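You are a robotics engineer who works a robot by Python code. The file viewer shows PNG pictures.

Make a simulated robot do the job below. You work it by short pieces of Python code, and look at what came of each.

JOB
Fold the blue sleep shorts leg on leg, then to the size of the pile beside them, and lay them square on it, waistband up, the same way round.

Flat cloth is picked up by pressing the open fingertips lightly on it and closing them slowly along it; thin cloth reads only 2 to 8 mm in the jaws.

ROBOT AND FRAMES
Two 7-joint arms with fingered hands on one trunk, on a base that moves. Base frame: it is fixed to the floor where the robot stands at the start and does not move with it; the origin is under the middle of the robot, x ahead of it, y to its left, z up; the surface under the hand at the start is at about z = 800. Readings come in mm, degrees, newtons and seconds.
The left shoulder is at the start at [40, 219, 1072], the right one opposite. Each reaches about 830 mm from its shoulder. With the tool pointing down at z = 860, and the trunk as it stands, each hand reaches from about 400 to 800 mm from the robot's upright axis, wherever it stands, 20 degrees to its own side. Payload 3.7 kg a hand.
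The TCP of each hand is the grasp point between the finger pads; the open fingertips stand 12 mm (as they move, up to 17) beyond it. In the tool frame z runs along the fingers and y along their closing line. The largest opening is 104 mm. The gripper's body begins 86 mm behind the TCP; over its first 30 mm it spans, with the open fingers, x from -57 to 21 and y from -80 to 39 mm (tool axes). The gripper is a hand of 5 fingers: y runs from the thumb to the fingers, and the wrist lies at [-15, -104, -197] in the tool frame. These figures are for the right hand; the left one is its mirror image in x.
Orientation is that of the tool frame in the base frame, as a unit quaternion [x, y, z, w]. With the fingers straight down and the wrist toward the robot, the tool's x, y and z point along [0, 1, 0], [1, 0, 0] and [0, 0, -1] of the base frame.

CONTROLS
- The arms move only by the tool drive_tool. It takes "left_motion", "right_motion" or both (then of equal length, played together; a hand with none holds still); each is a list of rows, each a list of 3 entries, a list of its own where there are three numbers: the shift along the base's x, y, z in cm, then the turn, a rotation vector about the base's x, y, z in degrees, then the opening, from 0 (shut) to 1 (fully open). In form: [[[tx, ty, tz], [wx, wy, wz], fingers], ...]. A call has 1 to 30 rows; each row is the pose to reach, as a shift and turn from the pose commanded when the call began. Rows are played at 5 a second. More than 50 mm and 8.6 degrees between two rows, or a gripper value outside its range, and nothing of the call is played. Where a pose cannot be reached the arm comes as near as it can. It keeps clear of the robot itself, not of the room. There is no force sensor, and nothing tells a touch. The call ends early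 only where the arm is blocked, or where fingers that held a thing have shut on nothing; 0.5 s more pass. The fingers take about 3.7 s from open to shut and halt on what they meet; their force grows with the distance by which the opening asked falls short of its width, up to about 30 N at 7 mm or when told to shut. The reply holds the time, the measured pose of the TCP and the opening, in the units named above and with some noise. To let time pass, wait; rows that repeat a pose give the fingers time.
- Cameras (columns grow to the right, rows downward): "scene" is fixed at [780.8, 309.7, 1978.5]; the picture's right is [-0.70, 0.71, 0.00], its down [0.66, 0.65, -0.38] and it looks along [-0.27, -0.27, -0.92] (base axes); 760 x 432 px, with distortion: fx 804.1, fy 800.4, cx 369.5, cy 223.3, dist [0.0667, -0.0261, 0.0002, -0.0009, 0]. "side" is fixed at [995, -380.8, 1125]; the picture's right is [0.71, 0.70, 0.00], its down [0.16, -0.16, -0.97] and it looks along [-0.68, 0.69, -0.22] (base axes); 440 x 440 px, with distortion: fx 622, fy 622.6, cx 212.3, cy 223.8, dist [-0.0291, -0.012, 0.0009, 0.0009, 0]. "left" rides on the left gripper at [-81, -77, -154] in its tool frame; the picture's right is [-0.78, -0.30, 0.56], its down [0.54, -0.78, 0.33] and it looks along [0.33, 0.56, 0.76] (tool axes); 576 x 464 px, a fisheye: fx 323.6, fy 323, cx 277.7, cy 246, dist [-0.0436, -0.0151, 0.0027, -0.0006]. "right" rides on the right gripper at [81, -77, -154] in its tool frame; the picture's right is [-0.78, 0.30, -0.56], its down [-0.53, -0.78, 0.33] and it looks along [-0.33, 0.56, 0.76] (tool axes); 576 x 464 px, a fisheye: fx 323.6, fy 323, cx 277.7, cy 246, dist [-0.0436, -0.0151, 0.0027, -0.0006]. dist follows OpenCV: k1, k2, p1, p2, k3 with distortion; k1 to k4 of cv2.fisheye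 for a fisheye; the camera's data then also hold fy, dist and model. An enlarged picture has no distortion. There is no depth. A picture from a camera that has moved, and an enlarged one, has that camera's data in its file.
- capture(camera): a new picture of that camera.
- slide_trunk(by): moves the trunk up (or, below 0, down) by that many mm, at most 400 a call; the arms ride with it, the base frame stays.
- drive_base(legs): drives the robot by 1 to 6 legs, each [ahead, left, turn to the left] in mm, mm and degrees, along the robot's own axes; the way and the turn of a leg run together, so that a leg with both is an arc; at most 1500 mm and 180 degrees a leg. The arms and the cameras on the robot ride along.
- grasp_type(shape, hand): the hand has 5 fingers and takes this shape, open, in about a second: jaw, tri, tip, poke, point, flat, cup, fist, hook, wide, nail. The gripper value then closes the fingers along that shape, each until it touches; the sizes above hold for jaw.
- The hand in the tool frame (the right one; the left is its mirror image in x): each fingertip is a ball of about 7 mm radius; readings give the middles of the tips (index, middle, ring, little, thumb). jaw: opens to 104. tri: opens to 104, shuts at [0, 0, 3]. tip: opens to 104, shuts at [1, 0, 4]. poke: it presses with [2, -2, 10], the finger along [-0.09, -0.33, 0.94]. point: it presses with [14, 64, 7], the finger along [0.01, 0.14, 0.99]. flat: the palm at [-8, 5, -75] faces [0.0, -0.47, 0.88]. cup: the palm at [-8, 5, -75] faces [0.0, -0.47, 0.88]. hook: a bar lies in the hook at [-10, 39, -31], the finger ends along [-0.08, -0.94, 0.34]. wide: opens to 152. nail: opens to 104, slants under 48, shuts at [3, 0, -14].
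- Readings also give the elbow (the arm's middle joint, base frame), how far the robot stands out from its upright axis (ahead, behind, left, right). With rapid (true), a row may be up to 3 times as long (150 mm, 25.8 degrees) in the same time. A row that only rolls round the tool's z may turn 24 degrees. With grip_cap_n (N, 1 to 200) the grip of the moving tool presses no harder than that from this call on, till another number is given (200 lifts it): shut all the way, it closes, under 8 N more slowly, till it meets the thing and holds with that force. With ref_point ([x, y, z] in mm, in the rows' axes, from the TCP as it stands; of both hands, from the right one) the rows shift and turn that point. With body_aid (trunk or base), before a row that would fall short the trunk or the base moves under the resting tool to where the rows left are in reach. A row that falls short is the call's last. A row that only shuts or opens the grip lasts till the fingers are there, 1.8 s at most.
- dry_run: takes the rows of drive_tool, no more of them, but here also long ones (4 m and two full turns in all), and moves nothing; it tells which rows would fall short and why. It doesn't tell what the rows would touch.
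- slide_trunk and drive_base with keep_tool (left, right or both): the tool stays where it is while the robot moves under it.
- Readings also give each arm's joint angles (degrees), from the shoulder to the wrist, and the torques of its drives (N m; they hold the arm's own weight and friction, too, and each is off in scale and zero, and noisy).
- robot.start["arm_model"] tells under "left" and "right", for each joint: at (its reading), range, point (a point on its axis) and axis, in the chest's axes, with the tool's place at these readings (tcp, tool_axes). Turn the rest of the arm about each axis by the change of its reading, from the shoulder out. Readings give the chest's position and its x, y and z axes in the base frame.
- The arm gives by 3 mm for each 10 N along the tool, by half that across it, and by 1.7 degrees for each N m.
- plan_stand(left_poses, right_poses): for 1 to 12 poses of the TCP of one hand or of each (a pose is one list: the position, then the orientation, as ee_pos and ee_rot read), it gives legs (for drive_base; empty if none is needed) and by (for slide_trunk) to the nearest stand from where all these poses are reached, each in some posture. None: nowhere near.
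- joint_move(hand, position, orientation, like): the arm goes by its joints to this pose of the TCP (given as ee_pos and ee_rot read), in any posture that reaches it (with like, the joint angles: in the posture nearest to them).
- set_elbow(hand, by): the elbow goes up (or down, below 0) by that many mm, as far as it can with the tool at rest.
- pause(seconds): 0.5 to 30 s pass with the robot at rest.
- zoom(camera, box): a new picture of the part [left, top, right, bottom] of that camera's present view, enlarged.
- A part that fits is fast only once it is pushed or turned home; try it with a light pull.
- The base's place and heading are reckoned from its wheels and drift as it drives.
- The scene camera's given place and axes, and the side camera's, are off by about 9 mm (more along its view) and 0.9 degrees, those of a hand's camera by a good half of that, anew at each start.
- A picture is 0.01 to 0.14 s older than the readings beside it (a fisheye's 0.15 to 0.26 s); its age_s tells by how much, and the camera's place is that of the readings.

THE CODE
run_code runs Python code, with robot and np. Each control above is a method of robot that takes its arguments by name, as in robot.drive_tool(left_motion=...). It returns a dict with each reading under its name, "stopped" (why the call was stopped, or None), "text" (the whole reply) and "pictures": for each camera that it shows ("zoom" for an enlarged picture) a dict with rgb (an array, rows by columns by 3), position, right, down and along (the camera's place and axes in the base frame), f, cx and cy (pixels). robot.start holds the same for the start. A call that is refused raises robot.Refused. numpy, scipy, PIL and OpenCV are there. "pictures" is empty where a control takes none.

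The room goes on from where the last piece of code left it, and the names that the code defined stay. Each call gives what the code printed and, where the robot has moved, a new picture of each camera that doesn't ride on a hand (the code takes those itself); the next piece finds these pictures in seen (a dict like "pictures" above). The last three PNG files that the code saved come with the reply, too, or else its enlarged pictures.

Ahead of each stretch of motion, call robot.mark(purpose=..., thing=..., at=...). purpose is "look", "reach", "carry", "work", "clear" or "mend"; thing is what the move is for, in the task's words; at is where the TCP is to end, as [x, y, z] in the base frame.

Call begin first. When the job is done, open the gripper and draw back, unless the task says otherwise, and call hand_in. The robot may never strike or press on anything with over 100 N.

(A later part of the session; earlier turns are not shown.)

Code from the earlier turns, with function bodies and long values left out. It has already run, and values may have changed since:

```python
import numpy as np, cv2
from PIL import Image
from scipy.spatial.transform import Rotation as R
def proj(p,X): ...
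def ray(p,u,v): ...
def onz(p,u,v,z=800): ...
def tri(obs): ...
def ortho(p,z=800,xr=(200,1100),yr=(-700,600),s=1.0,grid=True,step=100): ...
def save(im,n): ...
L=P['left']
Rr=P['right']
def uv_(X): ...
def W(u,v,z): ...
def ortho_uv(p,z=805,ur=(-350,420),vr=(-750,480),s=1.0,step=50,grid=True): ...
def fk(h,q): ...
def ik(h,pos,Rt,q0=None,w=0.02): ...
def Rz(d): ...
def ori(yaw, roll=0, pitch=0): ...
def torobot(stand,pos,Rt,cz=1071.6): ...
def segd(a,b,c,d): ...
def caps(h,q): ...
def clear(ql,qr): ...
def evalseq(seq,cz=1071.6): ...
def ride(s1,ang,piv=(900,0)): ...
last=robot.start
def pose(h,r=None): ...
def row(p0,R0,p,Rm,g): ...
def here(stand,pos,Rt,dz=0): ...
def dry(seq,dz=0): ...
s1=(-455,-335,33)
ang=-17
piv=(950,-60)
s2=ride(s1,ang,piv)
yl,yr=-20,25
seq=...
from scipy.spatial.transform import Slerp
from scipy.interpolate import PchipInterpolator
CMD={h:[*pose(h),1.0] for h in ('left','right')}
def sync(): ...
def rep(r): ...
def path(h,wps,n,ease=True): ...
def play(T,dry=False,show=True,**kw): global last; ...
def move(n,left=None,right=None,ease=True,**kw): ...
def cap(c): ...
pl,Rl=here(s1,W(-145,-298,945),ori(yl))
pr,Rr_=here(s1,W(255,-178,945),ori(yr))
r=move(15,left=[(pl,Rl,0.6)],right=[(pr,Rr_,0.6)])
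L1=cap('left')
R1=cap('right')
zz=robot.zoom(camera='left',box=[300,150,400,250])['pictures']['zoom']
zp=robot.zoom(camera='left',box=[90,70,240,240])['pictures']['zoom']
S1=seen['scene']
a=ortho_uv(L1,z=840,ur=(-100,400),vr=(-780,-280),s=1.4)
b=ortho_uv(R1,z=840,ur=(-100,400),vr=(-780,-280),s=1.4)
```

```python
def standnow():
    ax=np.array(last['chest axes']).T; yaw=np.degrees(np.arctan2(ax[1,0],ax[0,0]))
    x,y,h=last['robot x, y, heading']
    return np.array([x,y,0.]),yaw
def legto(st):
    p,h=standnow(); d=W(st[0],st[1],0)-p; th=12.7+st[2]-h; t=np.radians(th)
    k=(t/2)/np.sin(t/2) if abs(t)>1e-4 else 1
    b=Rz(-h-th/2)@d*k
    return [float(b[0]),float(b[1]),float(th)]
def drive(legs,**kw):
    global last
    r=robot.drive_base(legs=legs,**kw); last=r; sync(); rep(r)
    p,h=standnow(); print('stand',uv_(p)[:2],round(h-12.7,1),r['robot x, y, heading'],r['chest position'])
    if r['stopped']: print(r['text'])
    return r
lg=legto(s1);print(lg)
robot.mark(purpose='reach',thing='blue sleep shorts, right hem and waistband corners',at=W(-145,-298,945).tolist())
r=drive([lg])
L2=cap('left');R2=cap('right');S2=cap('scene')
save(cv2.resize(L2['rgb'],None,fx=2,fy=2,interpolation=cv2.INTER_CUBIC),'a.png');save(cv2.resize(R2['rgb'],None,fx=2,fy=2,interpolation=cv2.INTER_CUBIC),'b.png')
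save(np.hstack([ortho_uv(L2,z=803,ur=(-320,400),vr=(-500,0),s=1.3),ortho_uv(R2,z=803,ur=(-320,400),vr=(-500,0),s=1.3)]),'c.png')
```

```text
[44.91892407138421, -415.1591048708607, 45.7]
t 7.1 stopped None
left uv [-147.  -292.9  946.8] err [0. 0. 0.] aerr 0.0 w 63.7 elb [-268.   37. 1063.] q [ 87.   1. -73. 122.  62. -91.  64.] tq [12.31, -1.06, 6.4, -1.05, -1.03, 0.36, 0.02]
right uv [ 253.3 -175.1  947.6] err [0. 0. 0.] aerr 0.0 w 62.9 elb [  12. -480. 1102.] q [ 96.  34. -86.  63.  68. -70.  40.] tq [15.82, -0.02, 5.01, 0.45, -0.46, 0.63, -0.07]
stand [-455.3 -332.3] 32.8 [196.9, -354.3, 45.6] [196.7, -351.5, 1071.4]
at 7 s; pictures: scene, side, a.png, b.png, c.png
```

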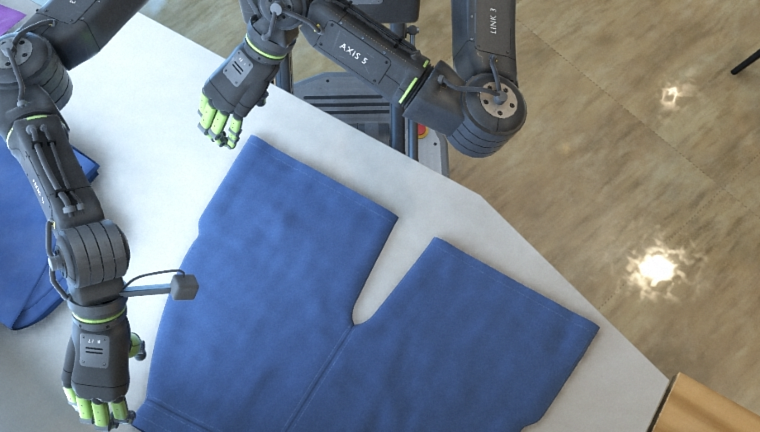

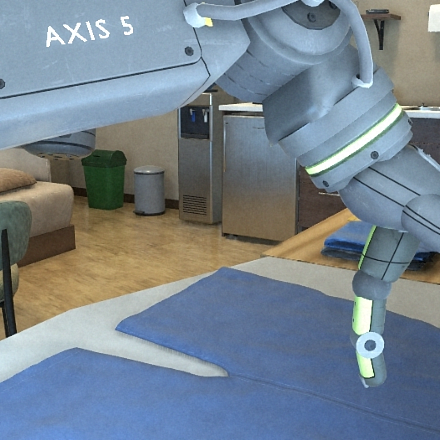

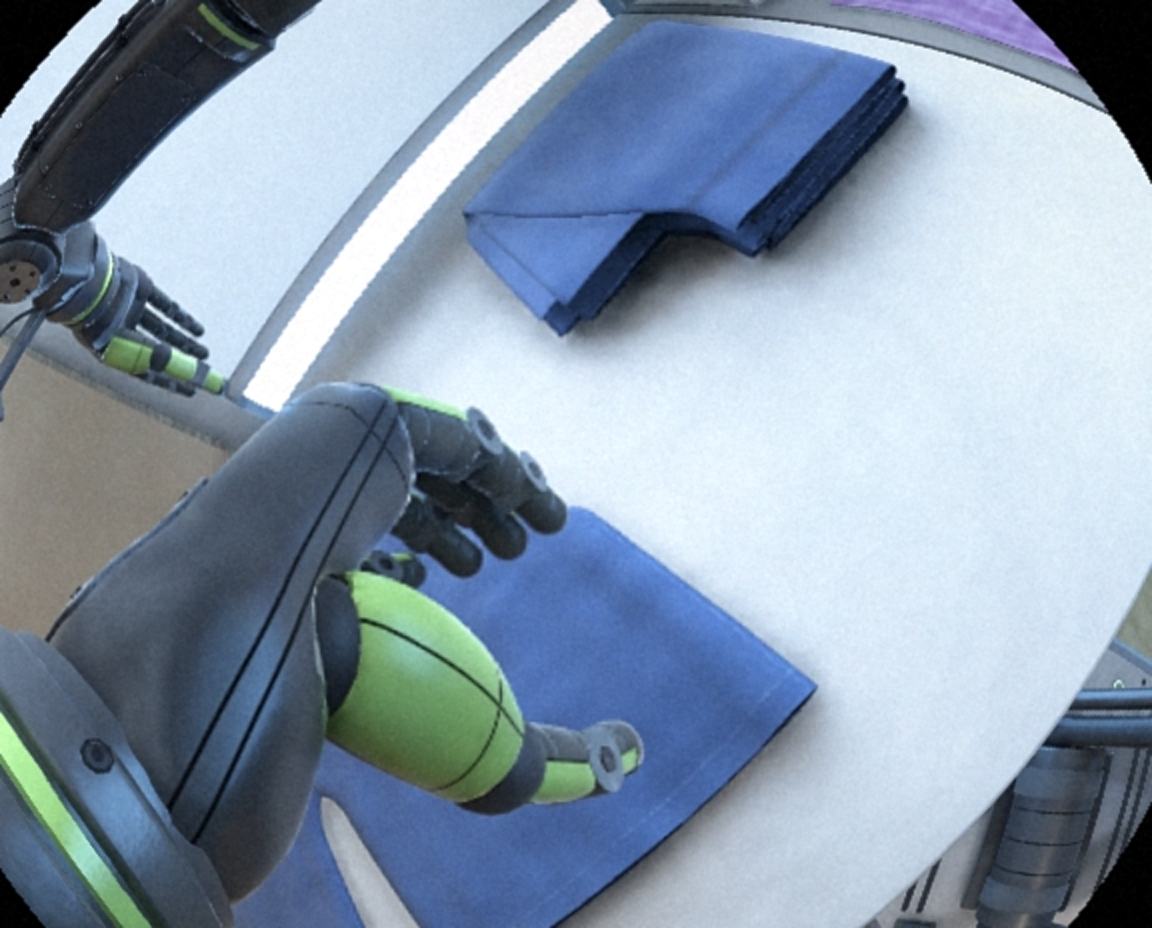

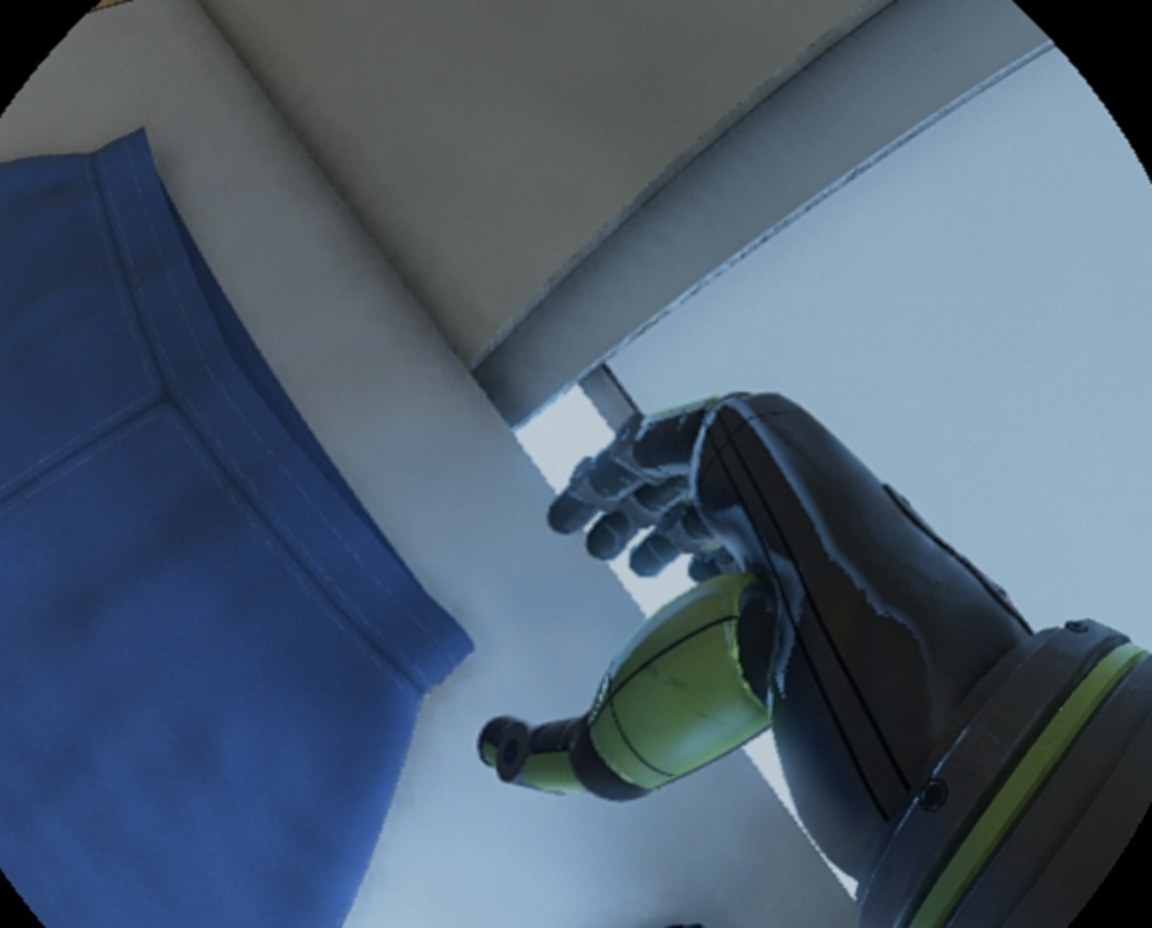

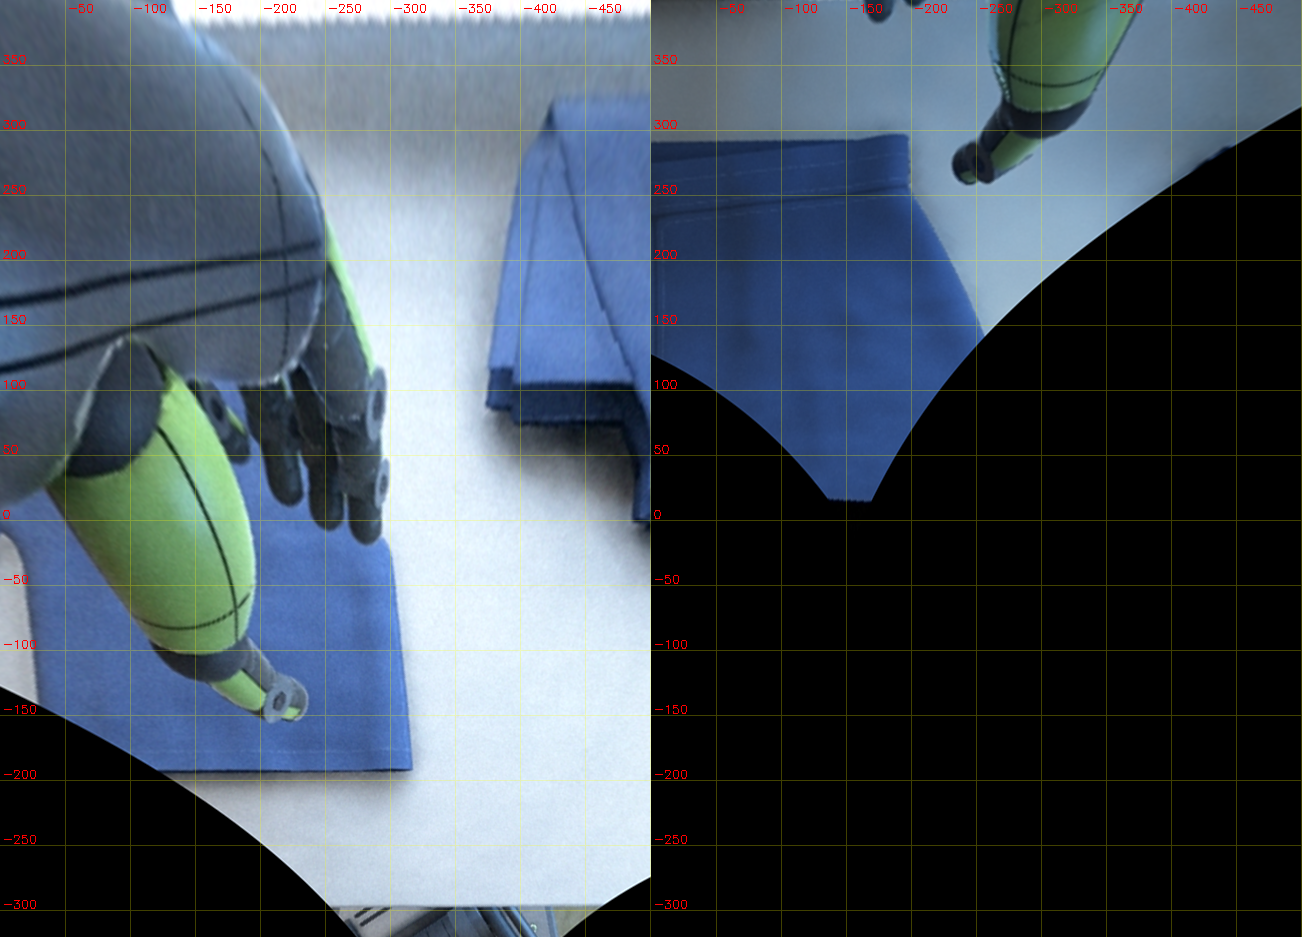

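```python
def tips(h,r=None):
    r=r or last; p,Rm=pose(h,r); return p+np.array(r[h+'_fingertips'])@Rm.T
def mark_tips(pic,h,k=1):
    im=cv2.resize(pic['rgb'],None,fx=k,fy=k,interpolation=cv2.INTER_CUBIC)
    for X in tips(h):
        q=(proj(pic,X)+0.5)*k-0.5; rad=7/np.linalg.norm(X-pic['position'])*pic['f']*k
        cv2.circle(im,(int(round(q[0])),int(round(q[1]))),int(round(rad)),(255,0,0),1)
    return im
zl=robot.zoom(camera='left',box=[180,210,380,410])['pictures']['zoom']; zr=robot.zoom(camera='right',box=[180,210,380,410])['pictures']['zoom']
save(mark_tips(zl,'left',2),'a.png');save(mark_tips(zr,'right',2),'b.png')
zs=robot.zoom(camera='side',box=[320,310,420,410])['pictures']['zoom']; save(mark_tips(zs,'right',2),'c.png')
print(uv_(onz(L2,817/2,686/2,803)),uv_(onz(R2,474/2,650/2,803)))
```

```text
[-192.  -316.8  803. ] [ 294.7 -198.4  803. ]
at 7 s; pictures: a.png, b.png, c.png
```

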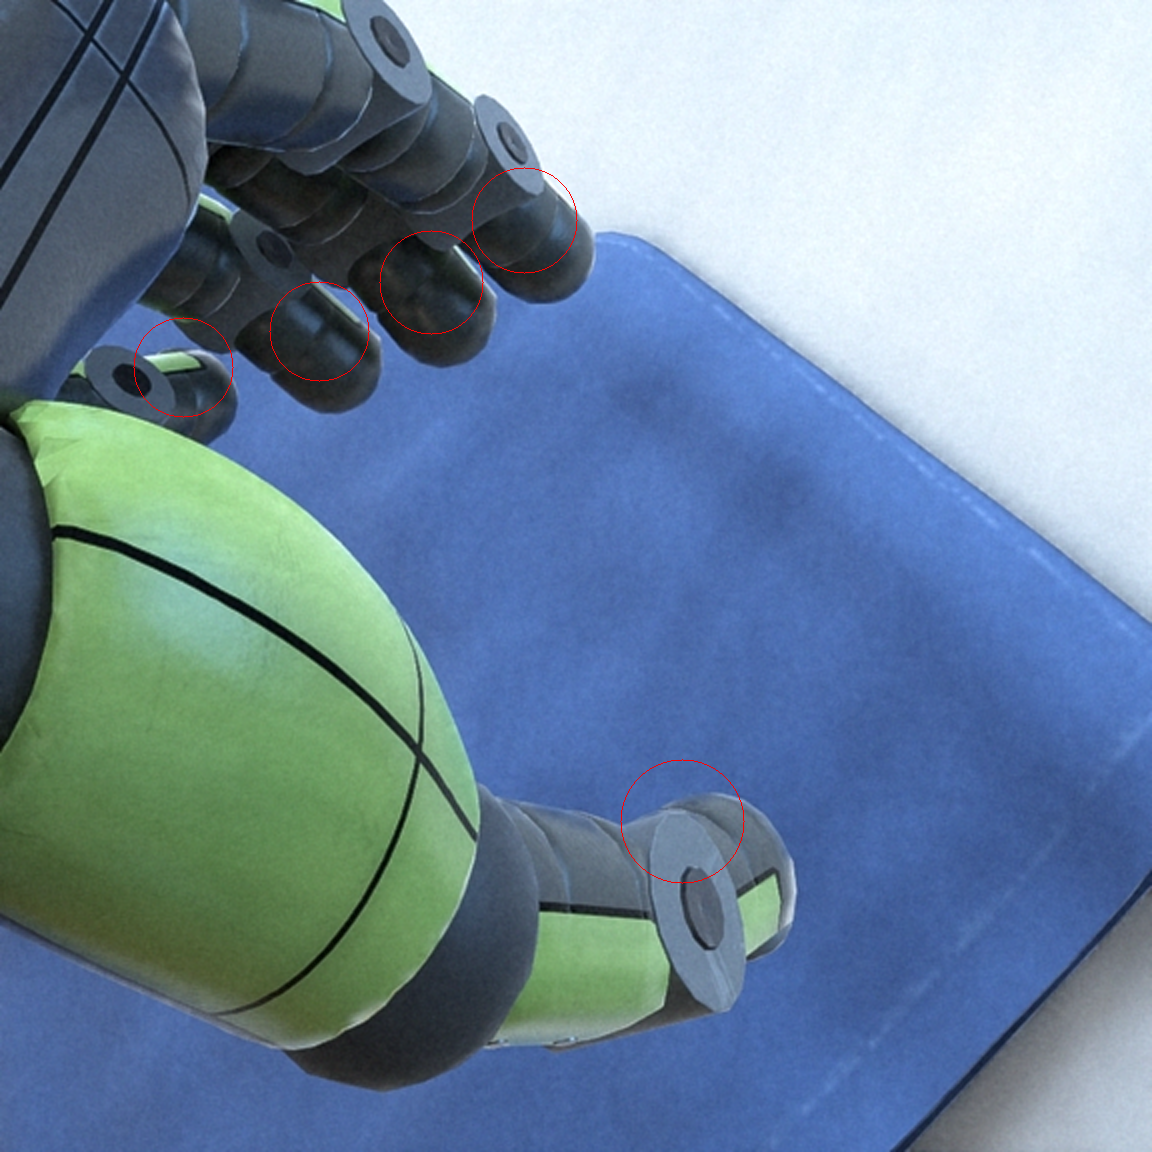

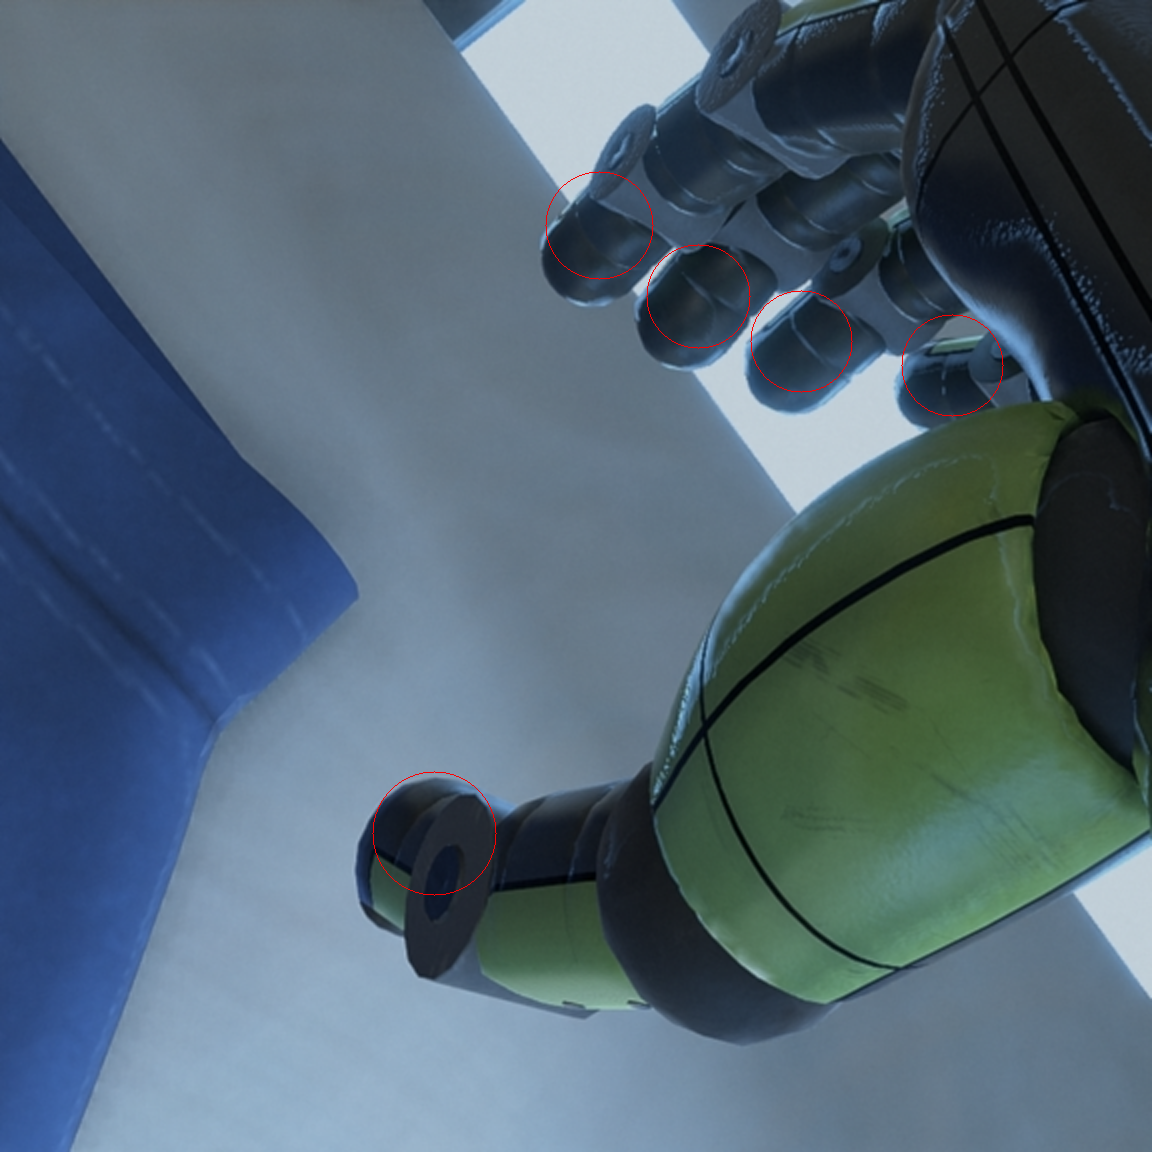

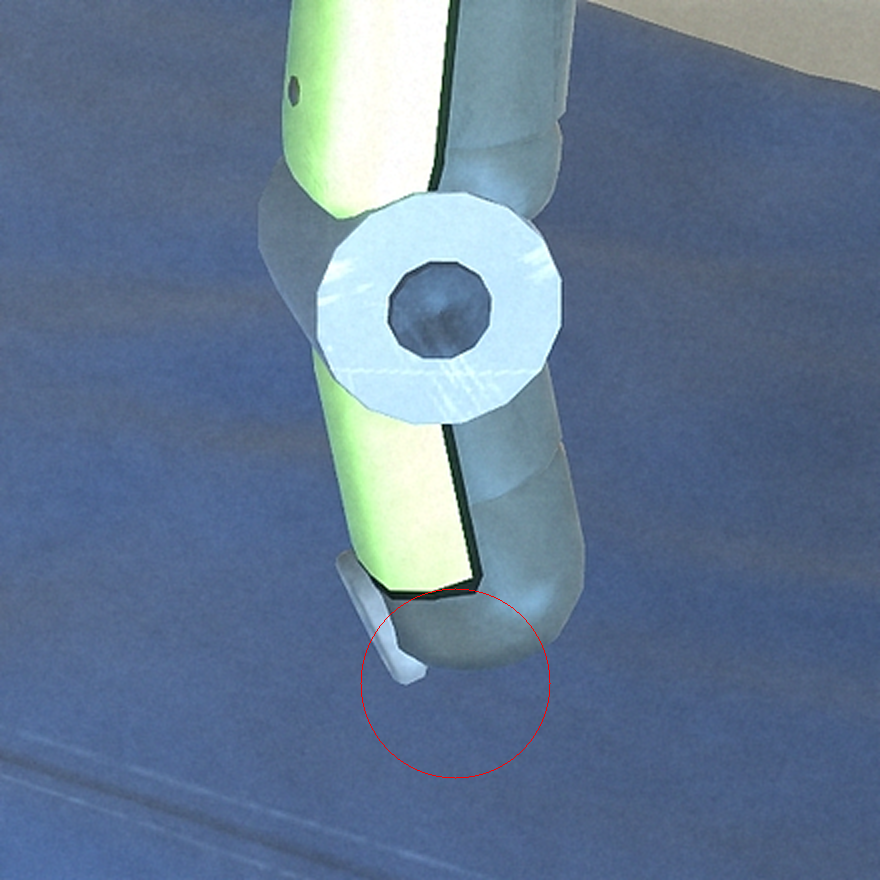

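```python
print(zl['f'],zr['f'])
COR={'left':(17/2/zl['f'],31/2/zl['f']),'right':(-5/2/zr['f'],23/2/zr['f'])}
def fix(p,h):
    p=dict(p); a,b=COR[h]
    rv=-a*p['down']+b*p['right']
    Rm=R.from_rotvec(rv).as_matrix()
    for k in ('right','down','along'): p[k]=Rm@p[k]
    return p
X=tips('left')[1]; print(proj(zl,X)*2,proj(fix(zl,'left'),X)*2)
def cap(c):
    p=robot.capture(camera=c)['pictures'][c]
    return fix(p,c) if c in COR else p
def zoom(c,box):
    p=robot.zoom(camera=c,box=box)['pictures']['zoom']
    return fix(p,c) if c in COR else p
L2f=fix(L2,'left');R2f=fix(R2,'right');L1f=fix(L1,'left');R1f=fix(R1,'right');L0f=fix(L,'left');R0f=fix(Rr,'right')
print('hem',uv_(onz(L2f,817/2,686/2,803)),uv_(onz(L1f,516/2,411/2,803)),'waist',uv_(onz(R2f,474/2,650/2,803)),uv_(onz(R1f,229/2,198/2,803)),uv_(onz(R0f,459/2,271/2,803)))
print('waistL',uv_(onz(R2f,144/2,127/2,803)),'centre',uv_(onz(R2f,167/2,398/2,806)),'crotch',uv_(onz(L2f,326/2,797/2,803)))
X,e=tri([(L2f,817/2,686/2),(L1f,516/2,411/2)]);print(uv_(X),e)
X,e=tri([(R2f,474/2,650/2),(R1f,229/2,198/2),(R0f,459/2,271/2)]);print(uv_(X),e)
move(8,left=[(W(-143,-298,822),ori(-5),0.5)],right=[(W(255,-184,822),ori(15),0.5)],dry=True)
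```

```text
800.8 800.8
[430.85456829 281.61525677] [447.8038199  312.66100177]
hem [-185.6 -318.5  803. ] [-179.1 -324.3  803. ] waist [ 299.  -195.5  803. ] [ 297.7 -194.1  803. ] [ 313.2 -192.1  803. ]
waistL [297.9 209.  803. ] centre [234.4  -1.  806. ] crotch [ -2.5  -5.7 803. ]
[-186.6 -318.7  811. ] [0.8, 0.8]
[ 296.6 -192.7  810.6] [1.9, 5.1, 6.8]
every row is in reach
at 7 s; pictures: scene, side
```

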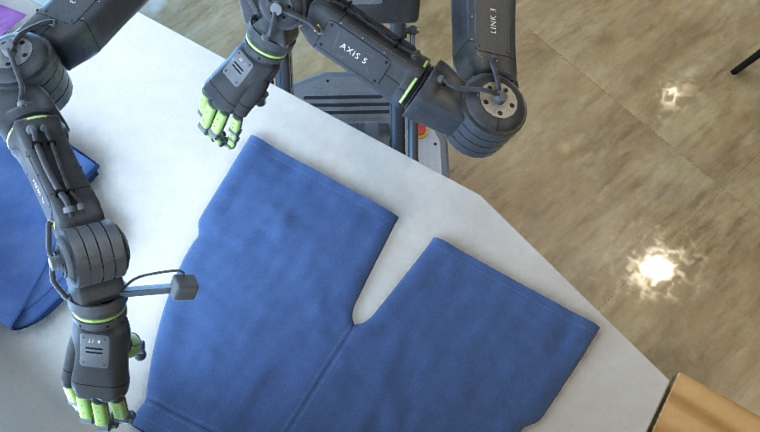

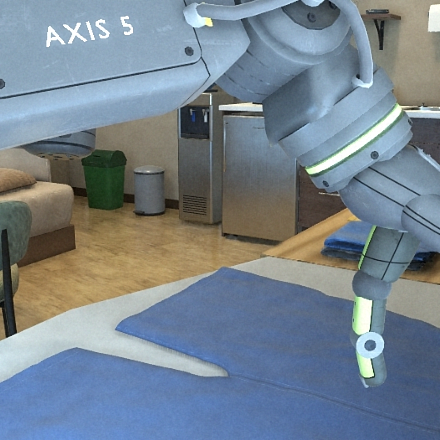

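```python
robot.mark(purpose='reach',thing='blue sleep shorts, right hem and waistband corners',at=W(-145,-298,812).tolist())
r=move(9,left=[(W(-145,-298,825),ori(-5),0.5)],right=[(W(255,-182,825),ori(15),0.5)])
def hands(box=(160,190,420,450),k=1.3,n='a.png'):
    global ZL,ZR
    ZL=zoom('left',list(box));ZR=zoom('right',[576-box[2]-20,box[1],576-box[0]-20,box[3]])
    save(np.hstack([cv2.resize(z['rgb'],None,fx=k,fy=k,interpolation=cv2.INTER_CUBIC) for z in (ZL,ZR)]),n)
hands()
print(uv_(tips('left')[0]),uv_(tips('left')[4]),uv_(tips('right')[1]),uv_(tips('right')[4]))
L3=cap('left');R3=cap('right')
save(np.hstack([ortho_uv(L3,z=803,ur=(-250,-30),vr=(-400,-180),s=3,step=20),ortho_uv(R3,z=803,ur=(140,360),vr=(-300,-80),s=3,step=20)]),'c.png')
```

```text
t 9.2 stopped None
left uv [-143.4 -299.5  824.4] err [ 1.9 -1.1 -0.6] aerr 0.4 w 52.1 elb [-268.   16.  992.] q [ 75.  -2. -91. 122.  40. -93.  82.] tq [11.07, -2.41, 6.07, 1.12, -0.94, -0.01, 0.1]
right uv [ 256.7 -182.7  823.7] err [ 1.8 -0.3 -1.3] aerr 0.3 w 52.4 elb [  13. -480. 1048.] q [ 85.  34. -91.  65.  57. -63.  58.] tq [16.39, 0.5, 4.76, 1.44, -0.83, 0.39, 0.01]
[-111.  -308.8  820.1] [-177.5 -296.5  820.8] [ 291.4 -185.1  819.6] [ 223.6 -192.   820.4]
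at 9 s; pictures: scene, side, a.png, c.png
```

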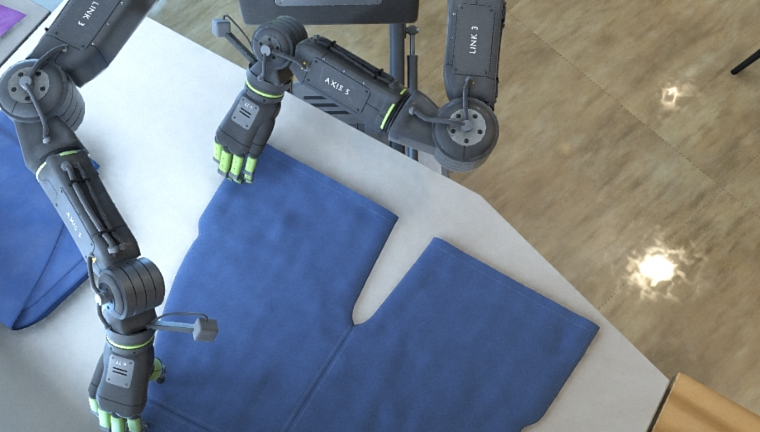

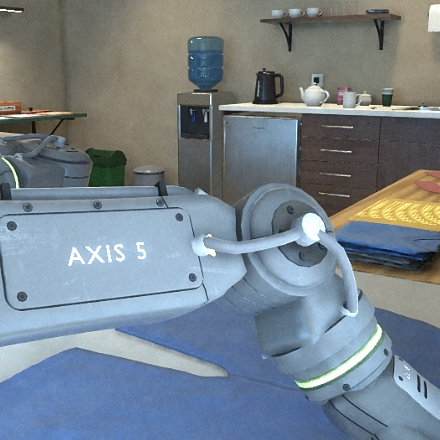

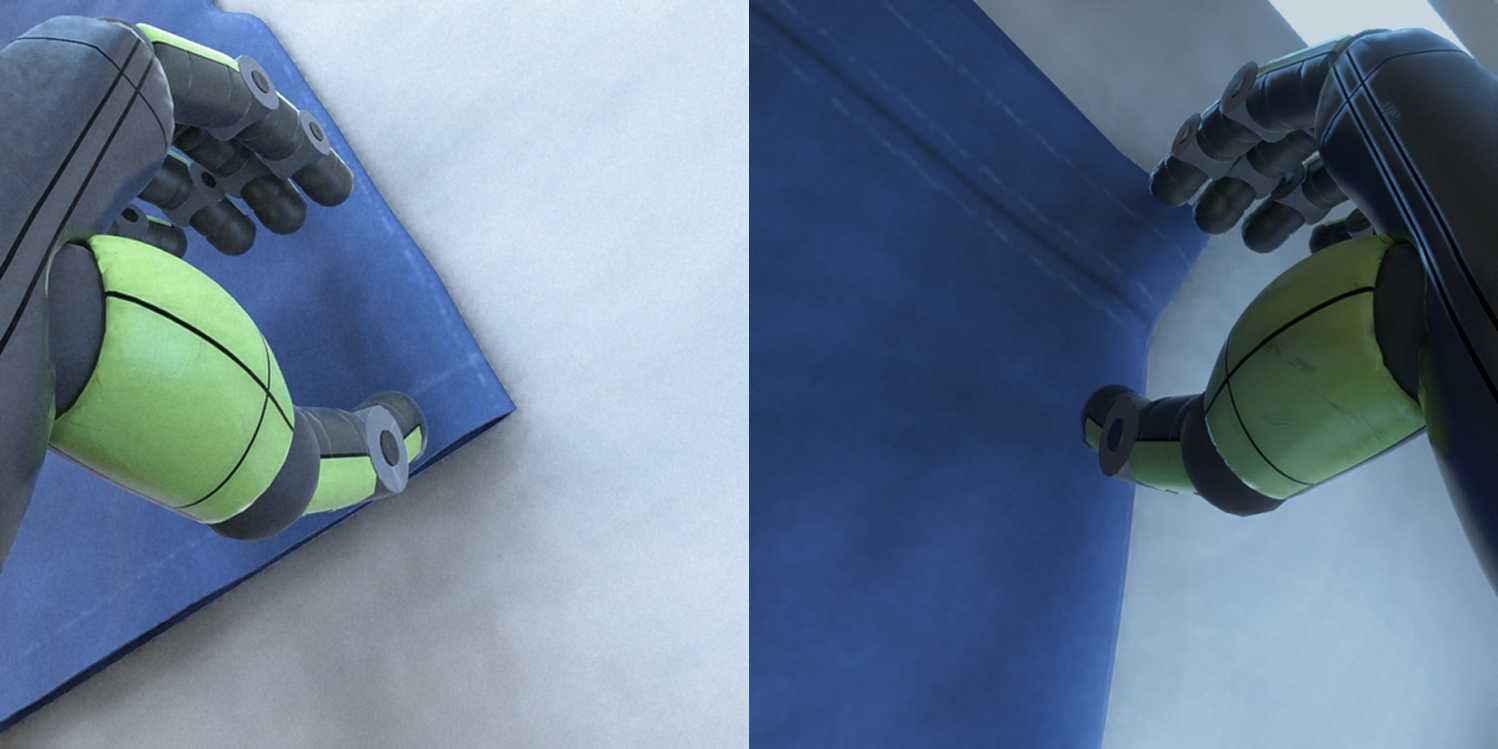

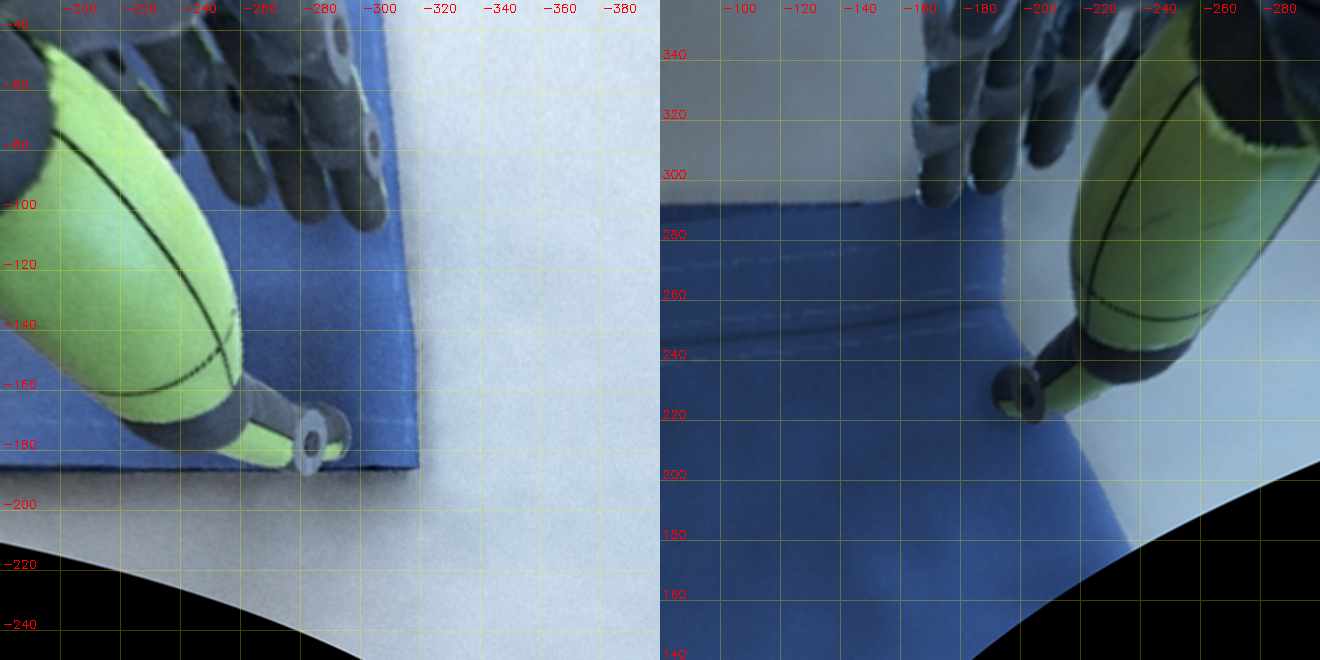

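```python
def jac(h,q):
    p0,R0,_=fk(h,q); J=np.zeros((6,7))
    for i in range(7):
        d=np.array(q,float); d[i]+=0.01; p,Rm,_=fk(h,d)
        J[:3,i]=(p-p0)/1000/np.radians(0.01); J[3:,i]=R.from_matrix(Rm@R0.T).as_rotvec()/np.radians(0.01)
    return J
def force(h,r,r0):
    J=jac(h,r[h+'_joint angles'])[:3]; dt=np.array(r[h+'_joint torques'])-np.array(r0[h+'_joint torques'])
    w=np.array([1,1,1,1,3,3,3.])
    return -np.linalg.lstsq(J.T*w[:,None],dt*w,rcond=None)[0]
r0=last
for z in (817,814,811):
    r=move(2,left=[(W(-145,-298,z),ori(-5),0.5)],right=[(W(251,-181,z),ori(15),0.5)],ease=False)
    F=[force(h,r,r0).round(1) for h in ('left','right')]; print(z,F, [np.array(r[h+'_fingertips'])[[0,1,4],2] for h in ('left','right')])
    if max(F[0][2],F[1][2])>7: break
hands()
```

```text
t 10.0 stopped None
left uv [-143.2 -299.1  816.7] err [ 2.  -0.7 -0.3] aerr 0.4 w 52.1 elb [-269.   17.  991.] q [ 75.  -2. -93. 121.  40. -91.  82.] tq [11.09, -2.57, 6.73, 1.2, -0.88, 0.01, 0.07]
right uv [ 252.7 -181.6  816. ] err [ 1.7 -0.2 -1. ] aerr 0.3 w 52.4 elb [  12. -479. 1045.] q [ 84.  34. -91.  66.  56. -62.  60.] tq [16.52, 0.03, 4.96, 0.94, -0.7, 0.35, -0.05]
817 [array([ 0.6, -0.5, -1.4]), array([ 0.4, -0.3, -0.3])] [array([4.1, 3.5, 3.8]), array([4.5, 4.1, 3.3])]
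t 10.6 stopped None
left uv [-144.2 -299.4  814. ] err [ 1.1 -1.2  0. ] aerr 0.4 w 52.1 elb [-269.   17.  989.] q [ 75.  -2. -93. 121.  39. -91.  82.] tq [10.57, -1.7, 6.12, 1.32, -0.93, 0.09, 0.13]
right uv [ 252.8 -182.1  813.4] err [ 2.  -0.7 -0.6] aerr 0.3 w 52.4 elb [  12. -479. 1044.] q [ 84.  34. -91.  66.  56. -62.  60.] tq [16.21, 0.46, 4.89, 1.51, -0.7, 0.38, -0.04]
814 [array([-0.1,  0.3,  0.7]), array([ 0.5, -0.2, -0. ])] [array([4.1, 3.5, 3.8]), array([4.5, 4.1, 3.3])]
t 11.4 stopped None
left uv [-143.6 -298.9  811.9] err [ 1.5 -0.6  0.9] aerr 0.2 w 52.1 elb [-270.   18.  988.] q [ 75.  -1. -93. 121.  39. -91.  82.] tq [10.49, -1.2, 5.26, 0.69, -0.43, 0.05, 0.03]
right uv [ 252.7 -182.   811.2] err [ 1.8 -0.6  0.2] aerr 0.4 w 52.4 elb [  12. -479. 1042.] q [ 84.  34. -91.  66.  55. -62.  60.] tq [14.61, -0.5, 4.32, 1.1, -0.41, 0.3, -0.02]
811 [array([ 0. , -0.2,  3.3]), array([ 0.1, -1. ,  2.7])] [array([4.1, 4.2, 3.8]), array([4.5, 4.1, 3.3])]
at 11 s; pictures: scene, side, a.png
```

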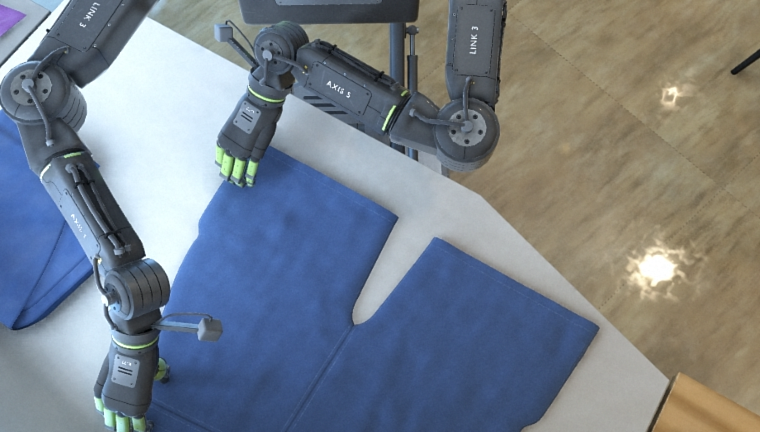

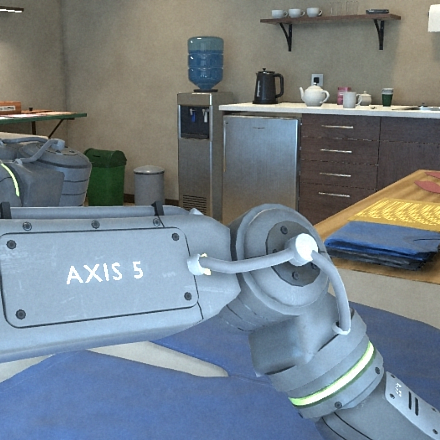

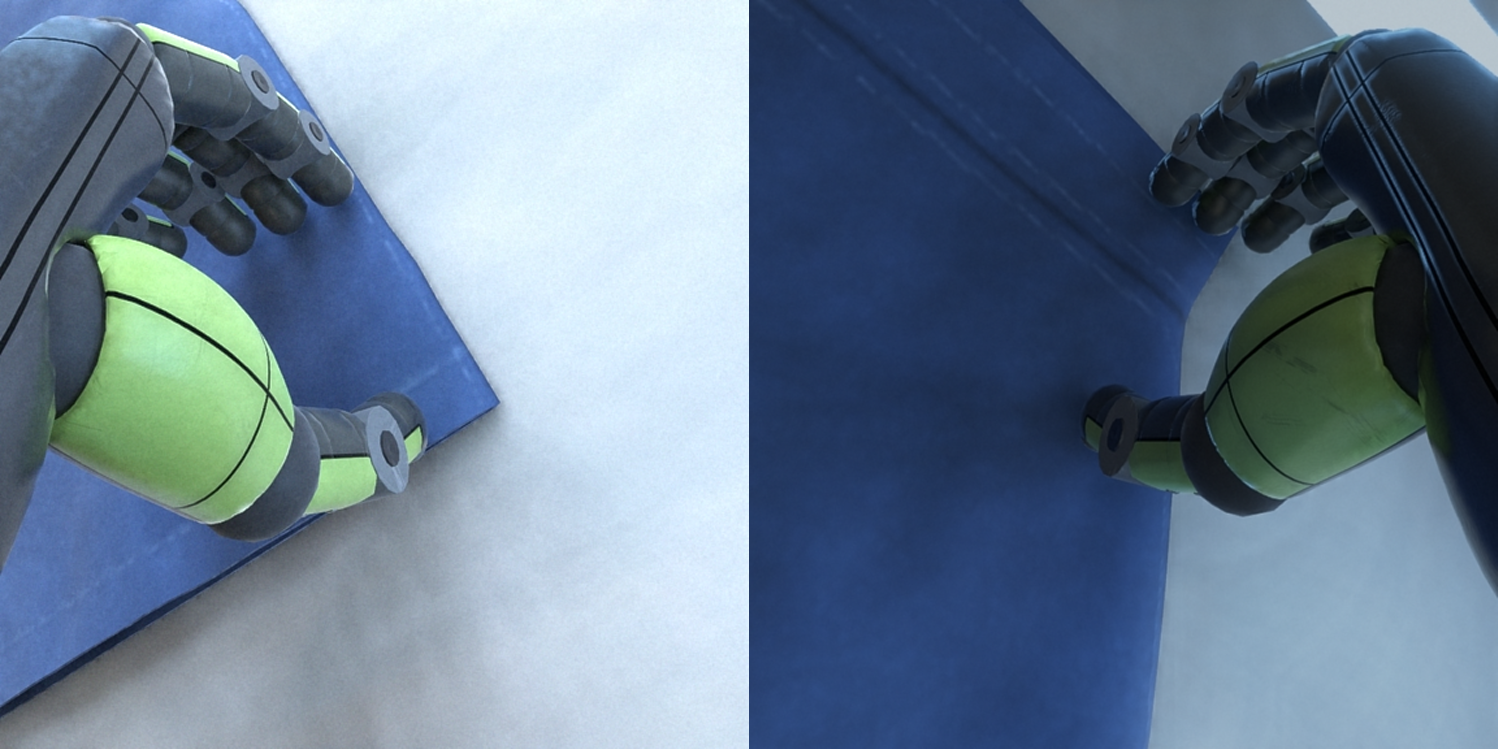

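```python
def pinch(spec,n=12,hold=3,dz=-1):
    T={}
    for h,sh in spec.items():
        p,Rm,g=CMD[h]; rows=[]
        for i in range(1,n+hold+1):
            f=min(i/n,1)
            rows.append((p+np.asarray(sh)*f+np.array([0,0,dz]),Rm,g*(1-f)))
        T[h]=rows
    return play(T)
robot.mark(purpose='reach',thing='blue sleep shorts, pinch at right hem and waistband corners',at=W(-122,-300,810).tolist())
r=pinch({'left':CMD['left'][1][:,1]*23,'right':-CMD['right'][1][:,1]*23})
print([force(h,r,r0).round(1) for h in ('left','right')],r['left_fingertips'],r['right_fingertips'])
hands()
```

```text
t 14.8 stopped None
left uv [-120.7 -301.8  811. ] err [ 1.7 -1.5  1. ] aerr 0.4 w 5.4 elb [-267.   13.  989.] q [ 75.  -2. -92. 116.  39. -88.  79.] tq [10.81, -2.16, 5.86, 0.34, -0.61, -0.07, 0.04]
right uv [ 231.  -187.1  812.1] err [2.2 0.4 2.1] aerr 0.5 w 0.0 elb [  12. -496. 1042.] q [ 84.  37. -91.  74.  53. -64.  64.] tq [12.91, 0.26, 3.84, 1.91, -0.1, -0.15, -0.04]
[array([-0.1, -0.2,  1.7]), array([ 2.9, -0.6,  3.8])] [[-12.8, 11.4, 4.7], [11.3, 7.8, 1.8], [27.4, 6.3, 0.6], [43.6, 8.2, -11.1], [-2.4, 1.8, -1.0]] [[6.9, 8.7, 5.3], [-11.6, 3.2, 4.9], [-27.8, -0.2, 0.7], [-42.2, 2.1, -11.9], [0.7, -2.7, 3.9]]
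at 15 s; pictures: scene, side, a.png
```

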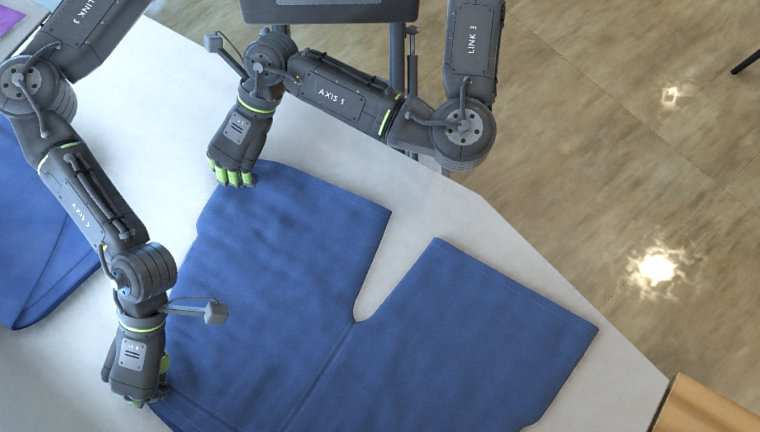

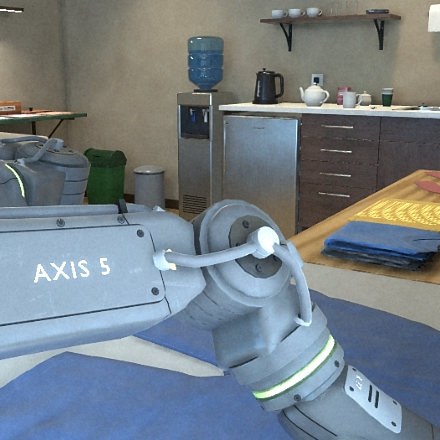

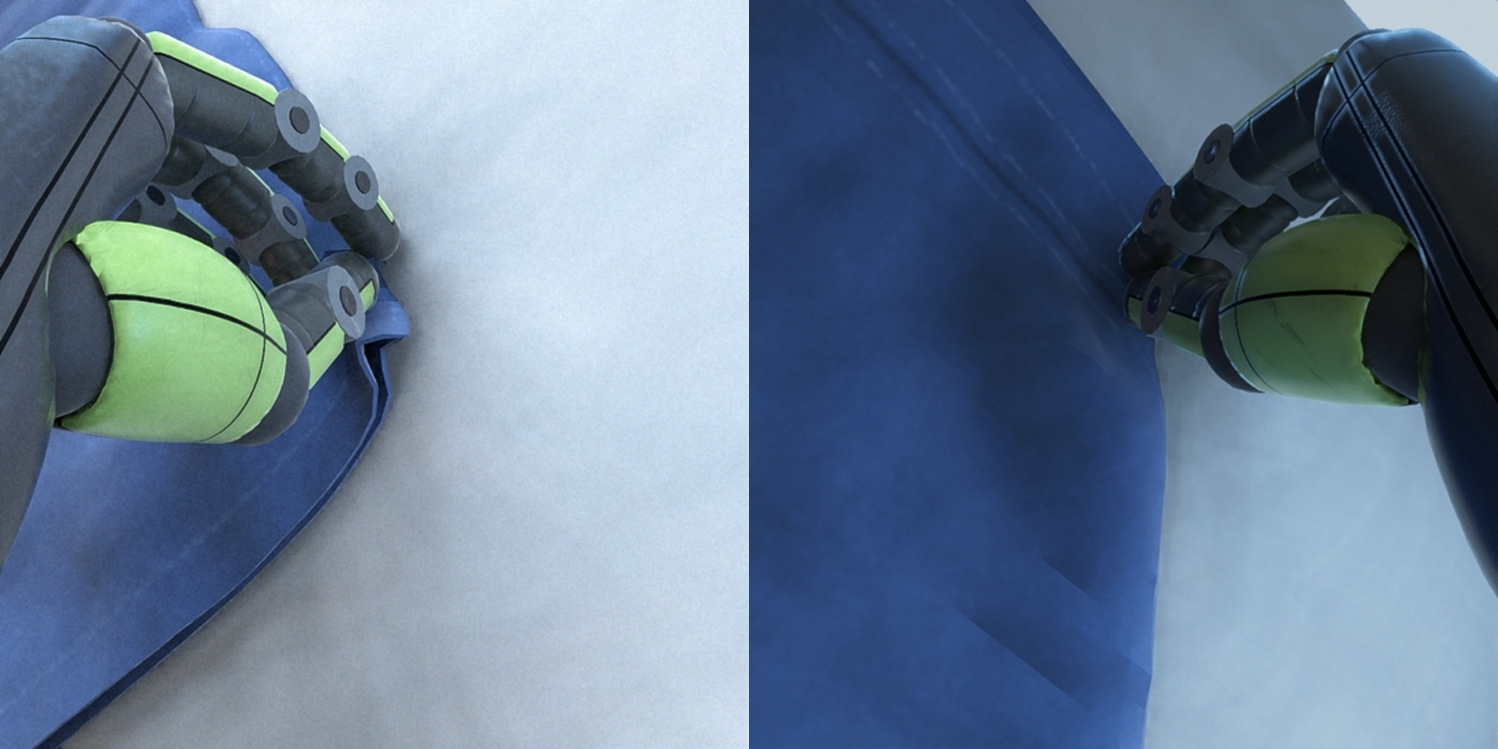

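```python
hands(box=(240,240,340,340),k=1.3)
zs=zoom('scene',[70,300,260,432]);save(cv2.resize(zs['rgb'],None,fx=1.6,fy=1.6,interpolation=cv2.INTER_CUBIC),'b.png')
def bright(im,g=0.6): return (255*(im/255.)**g).astype(np.uint8)
save(bright(np.array(Image.open('a.png'))),'a.png')
L3=cap('left');R3=cap('right')
save(bright(np.hstack([cv2.resize(p['rgb'],None,fx=1.3,fy=1.3,interpolation=cv2.INTER_CUBIC) for p in (L3,R3)]),0.8),'c.png')
```

```text
at 16 s; pictures: b.png, a.png, c.png
```

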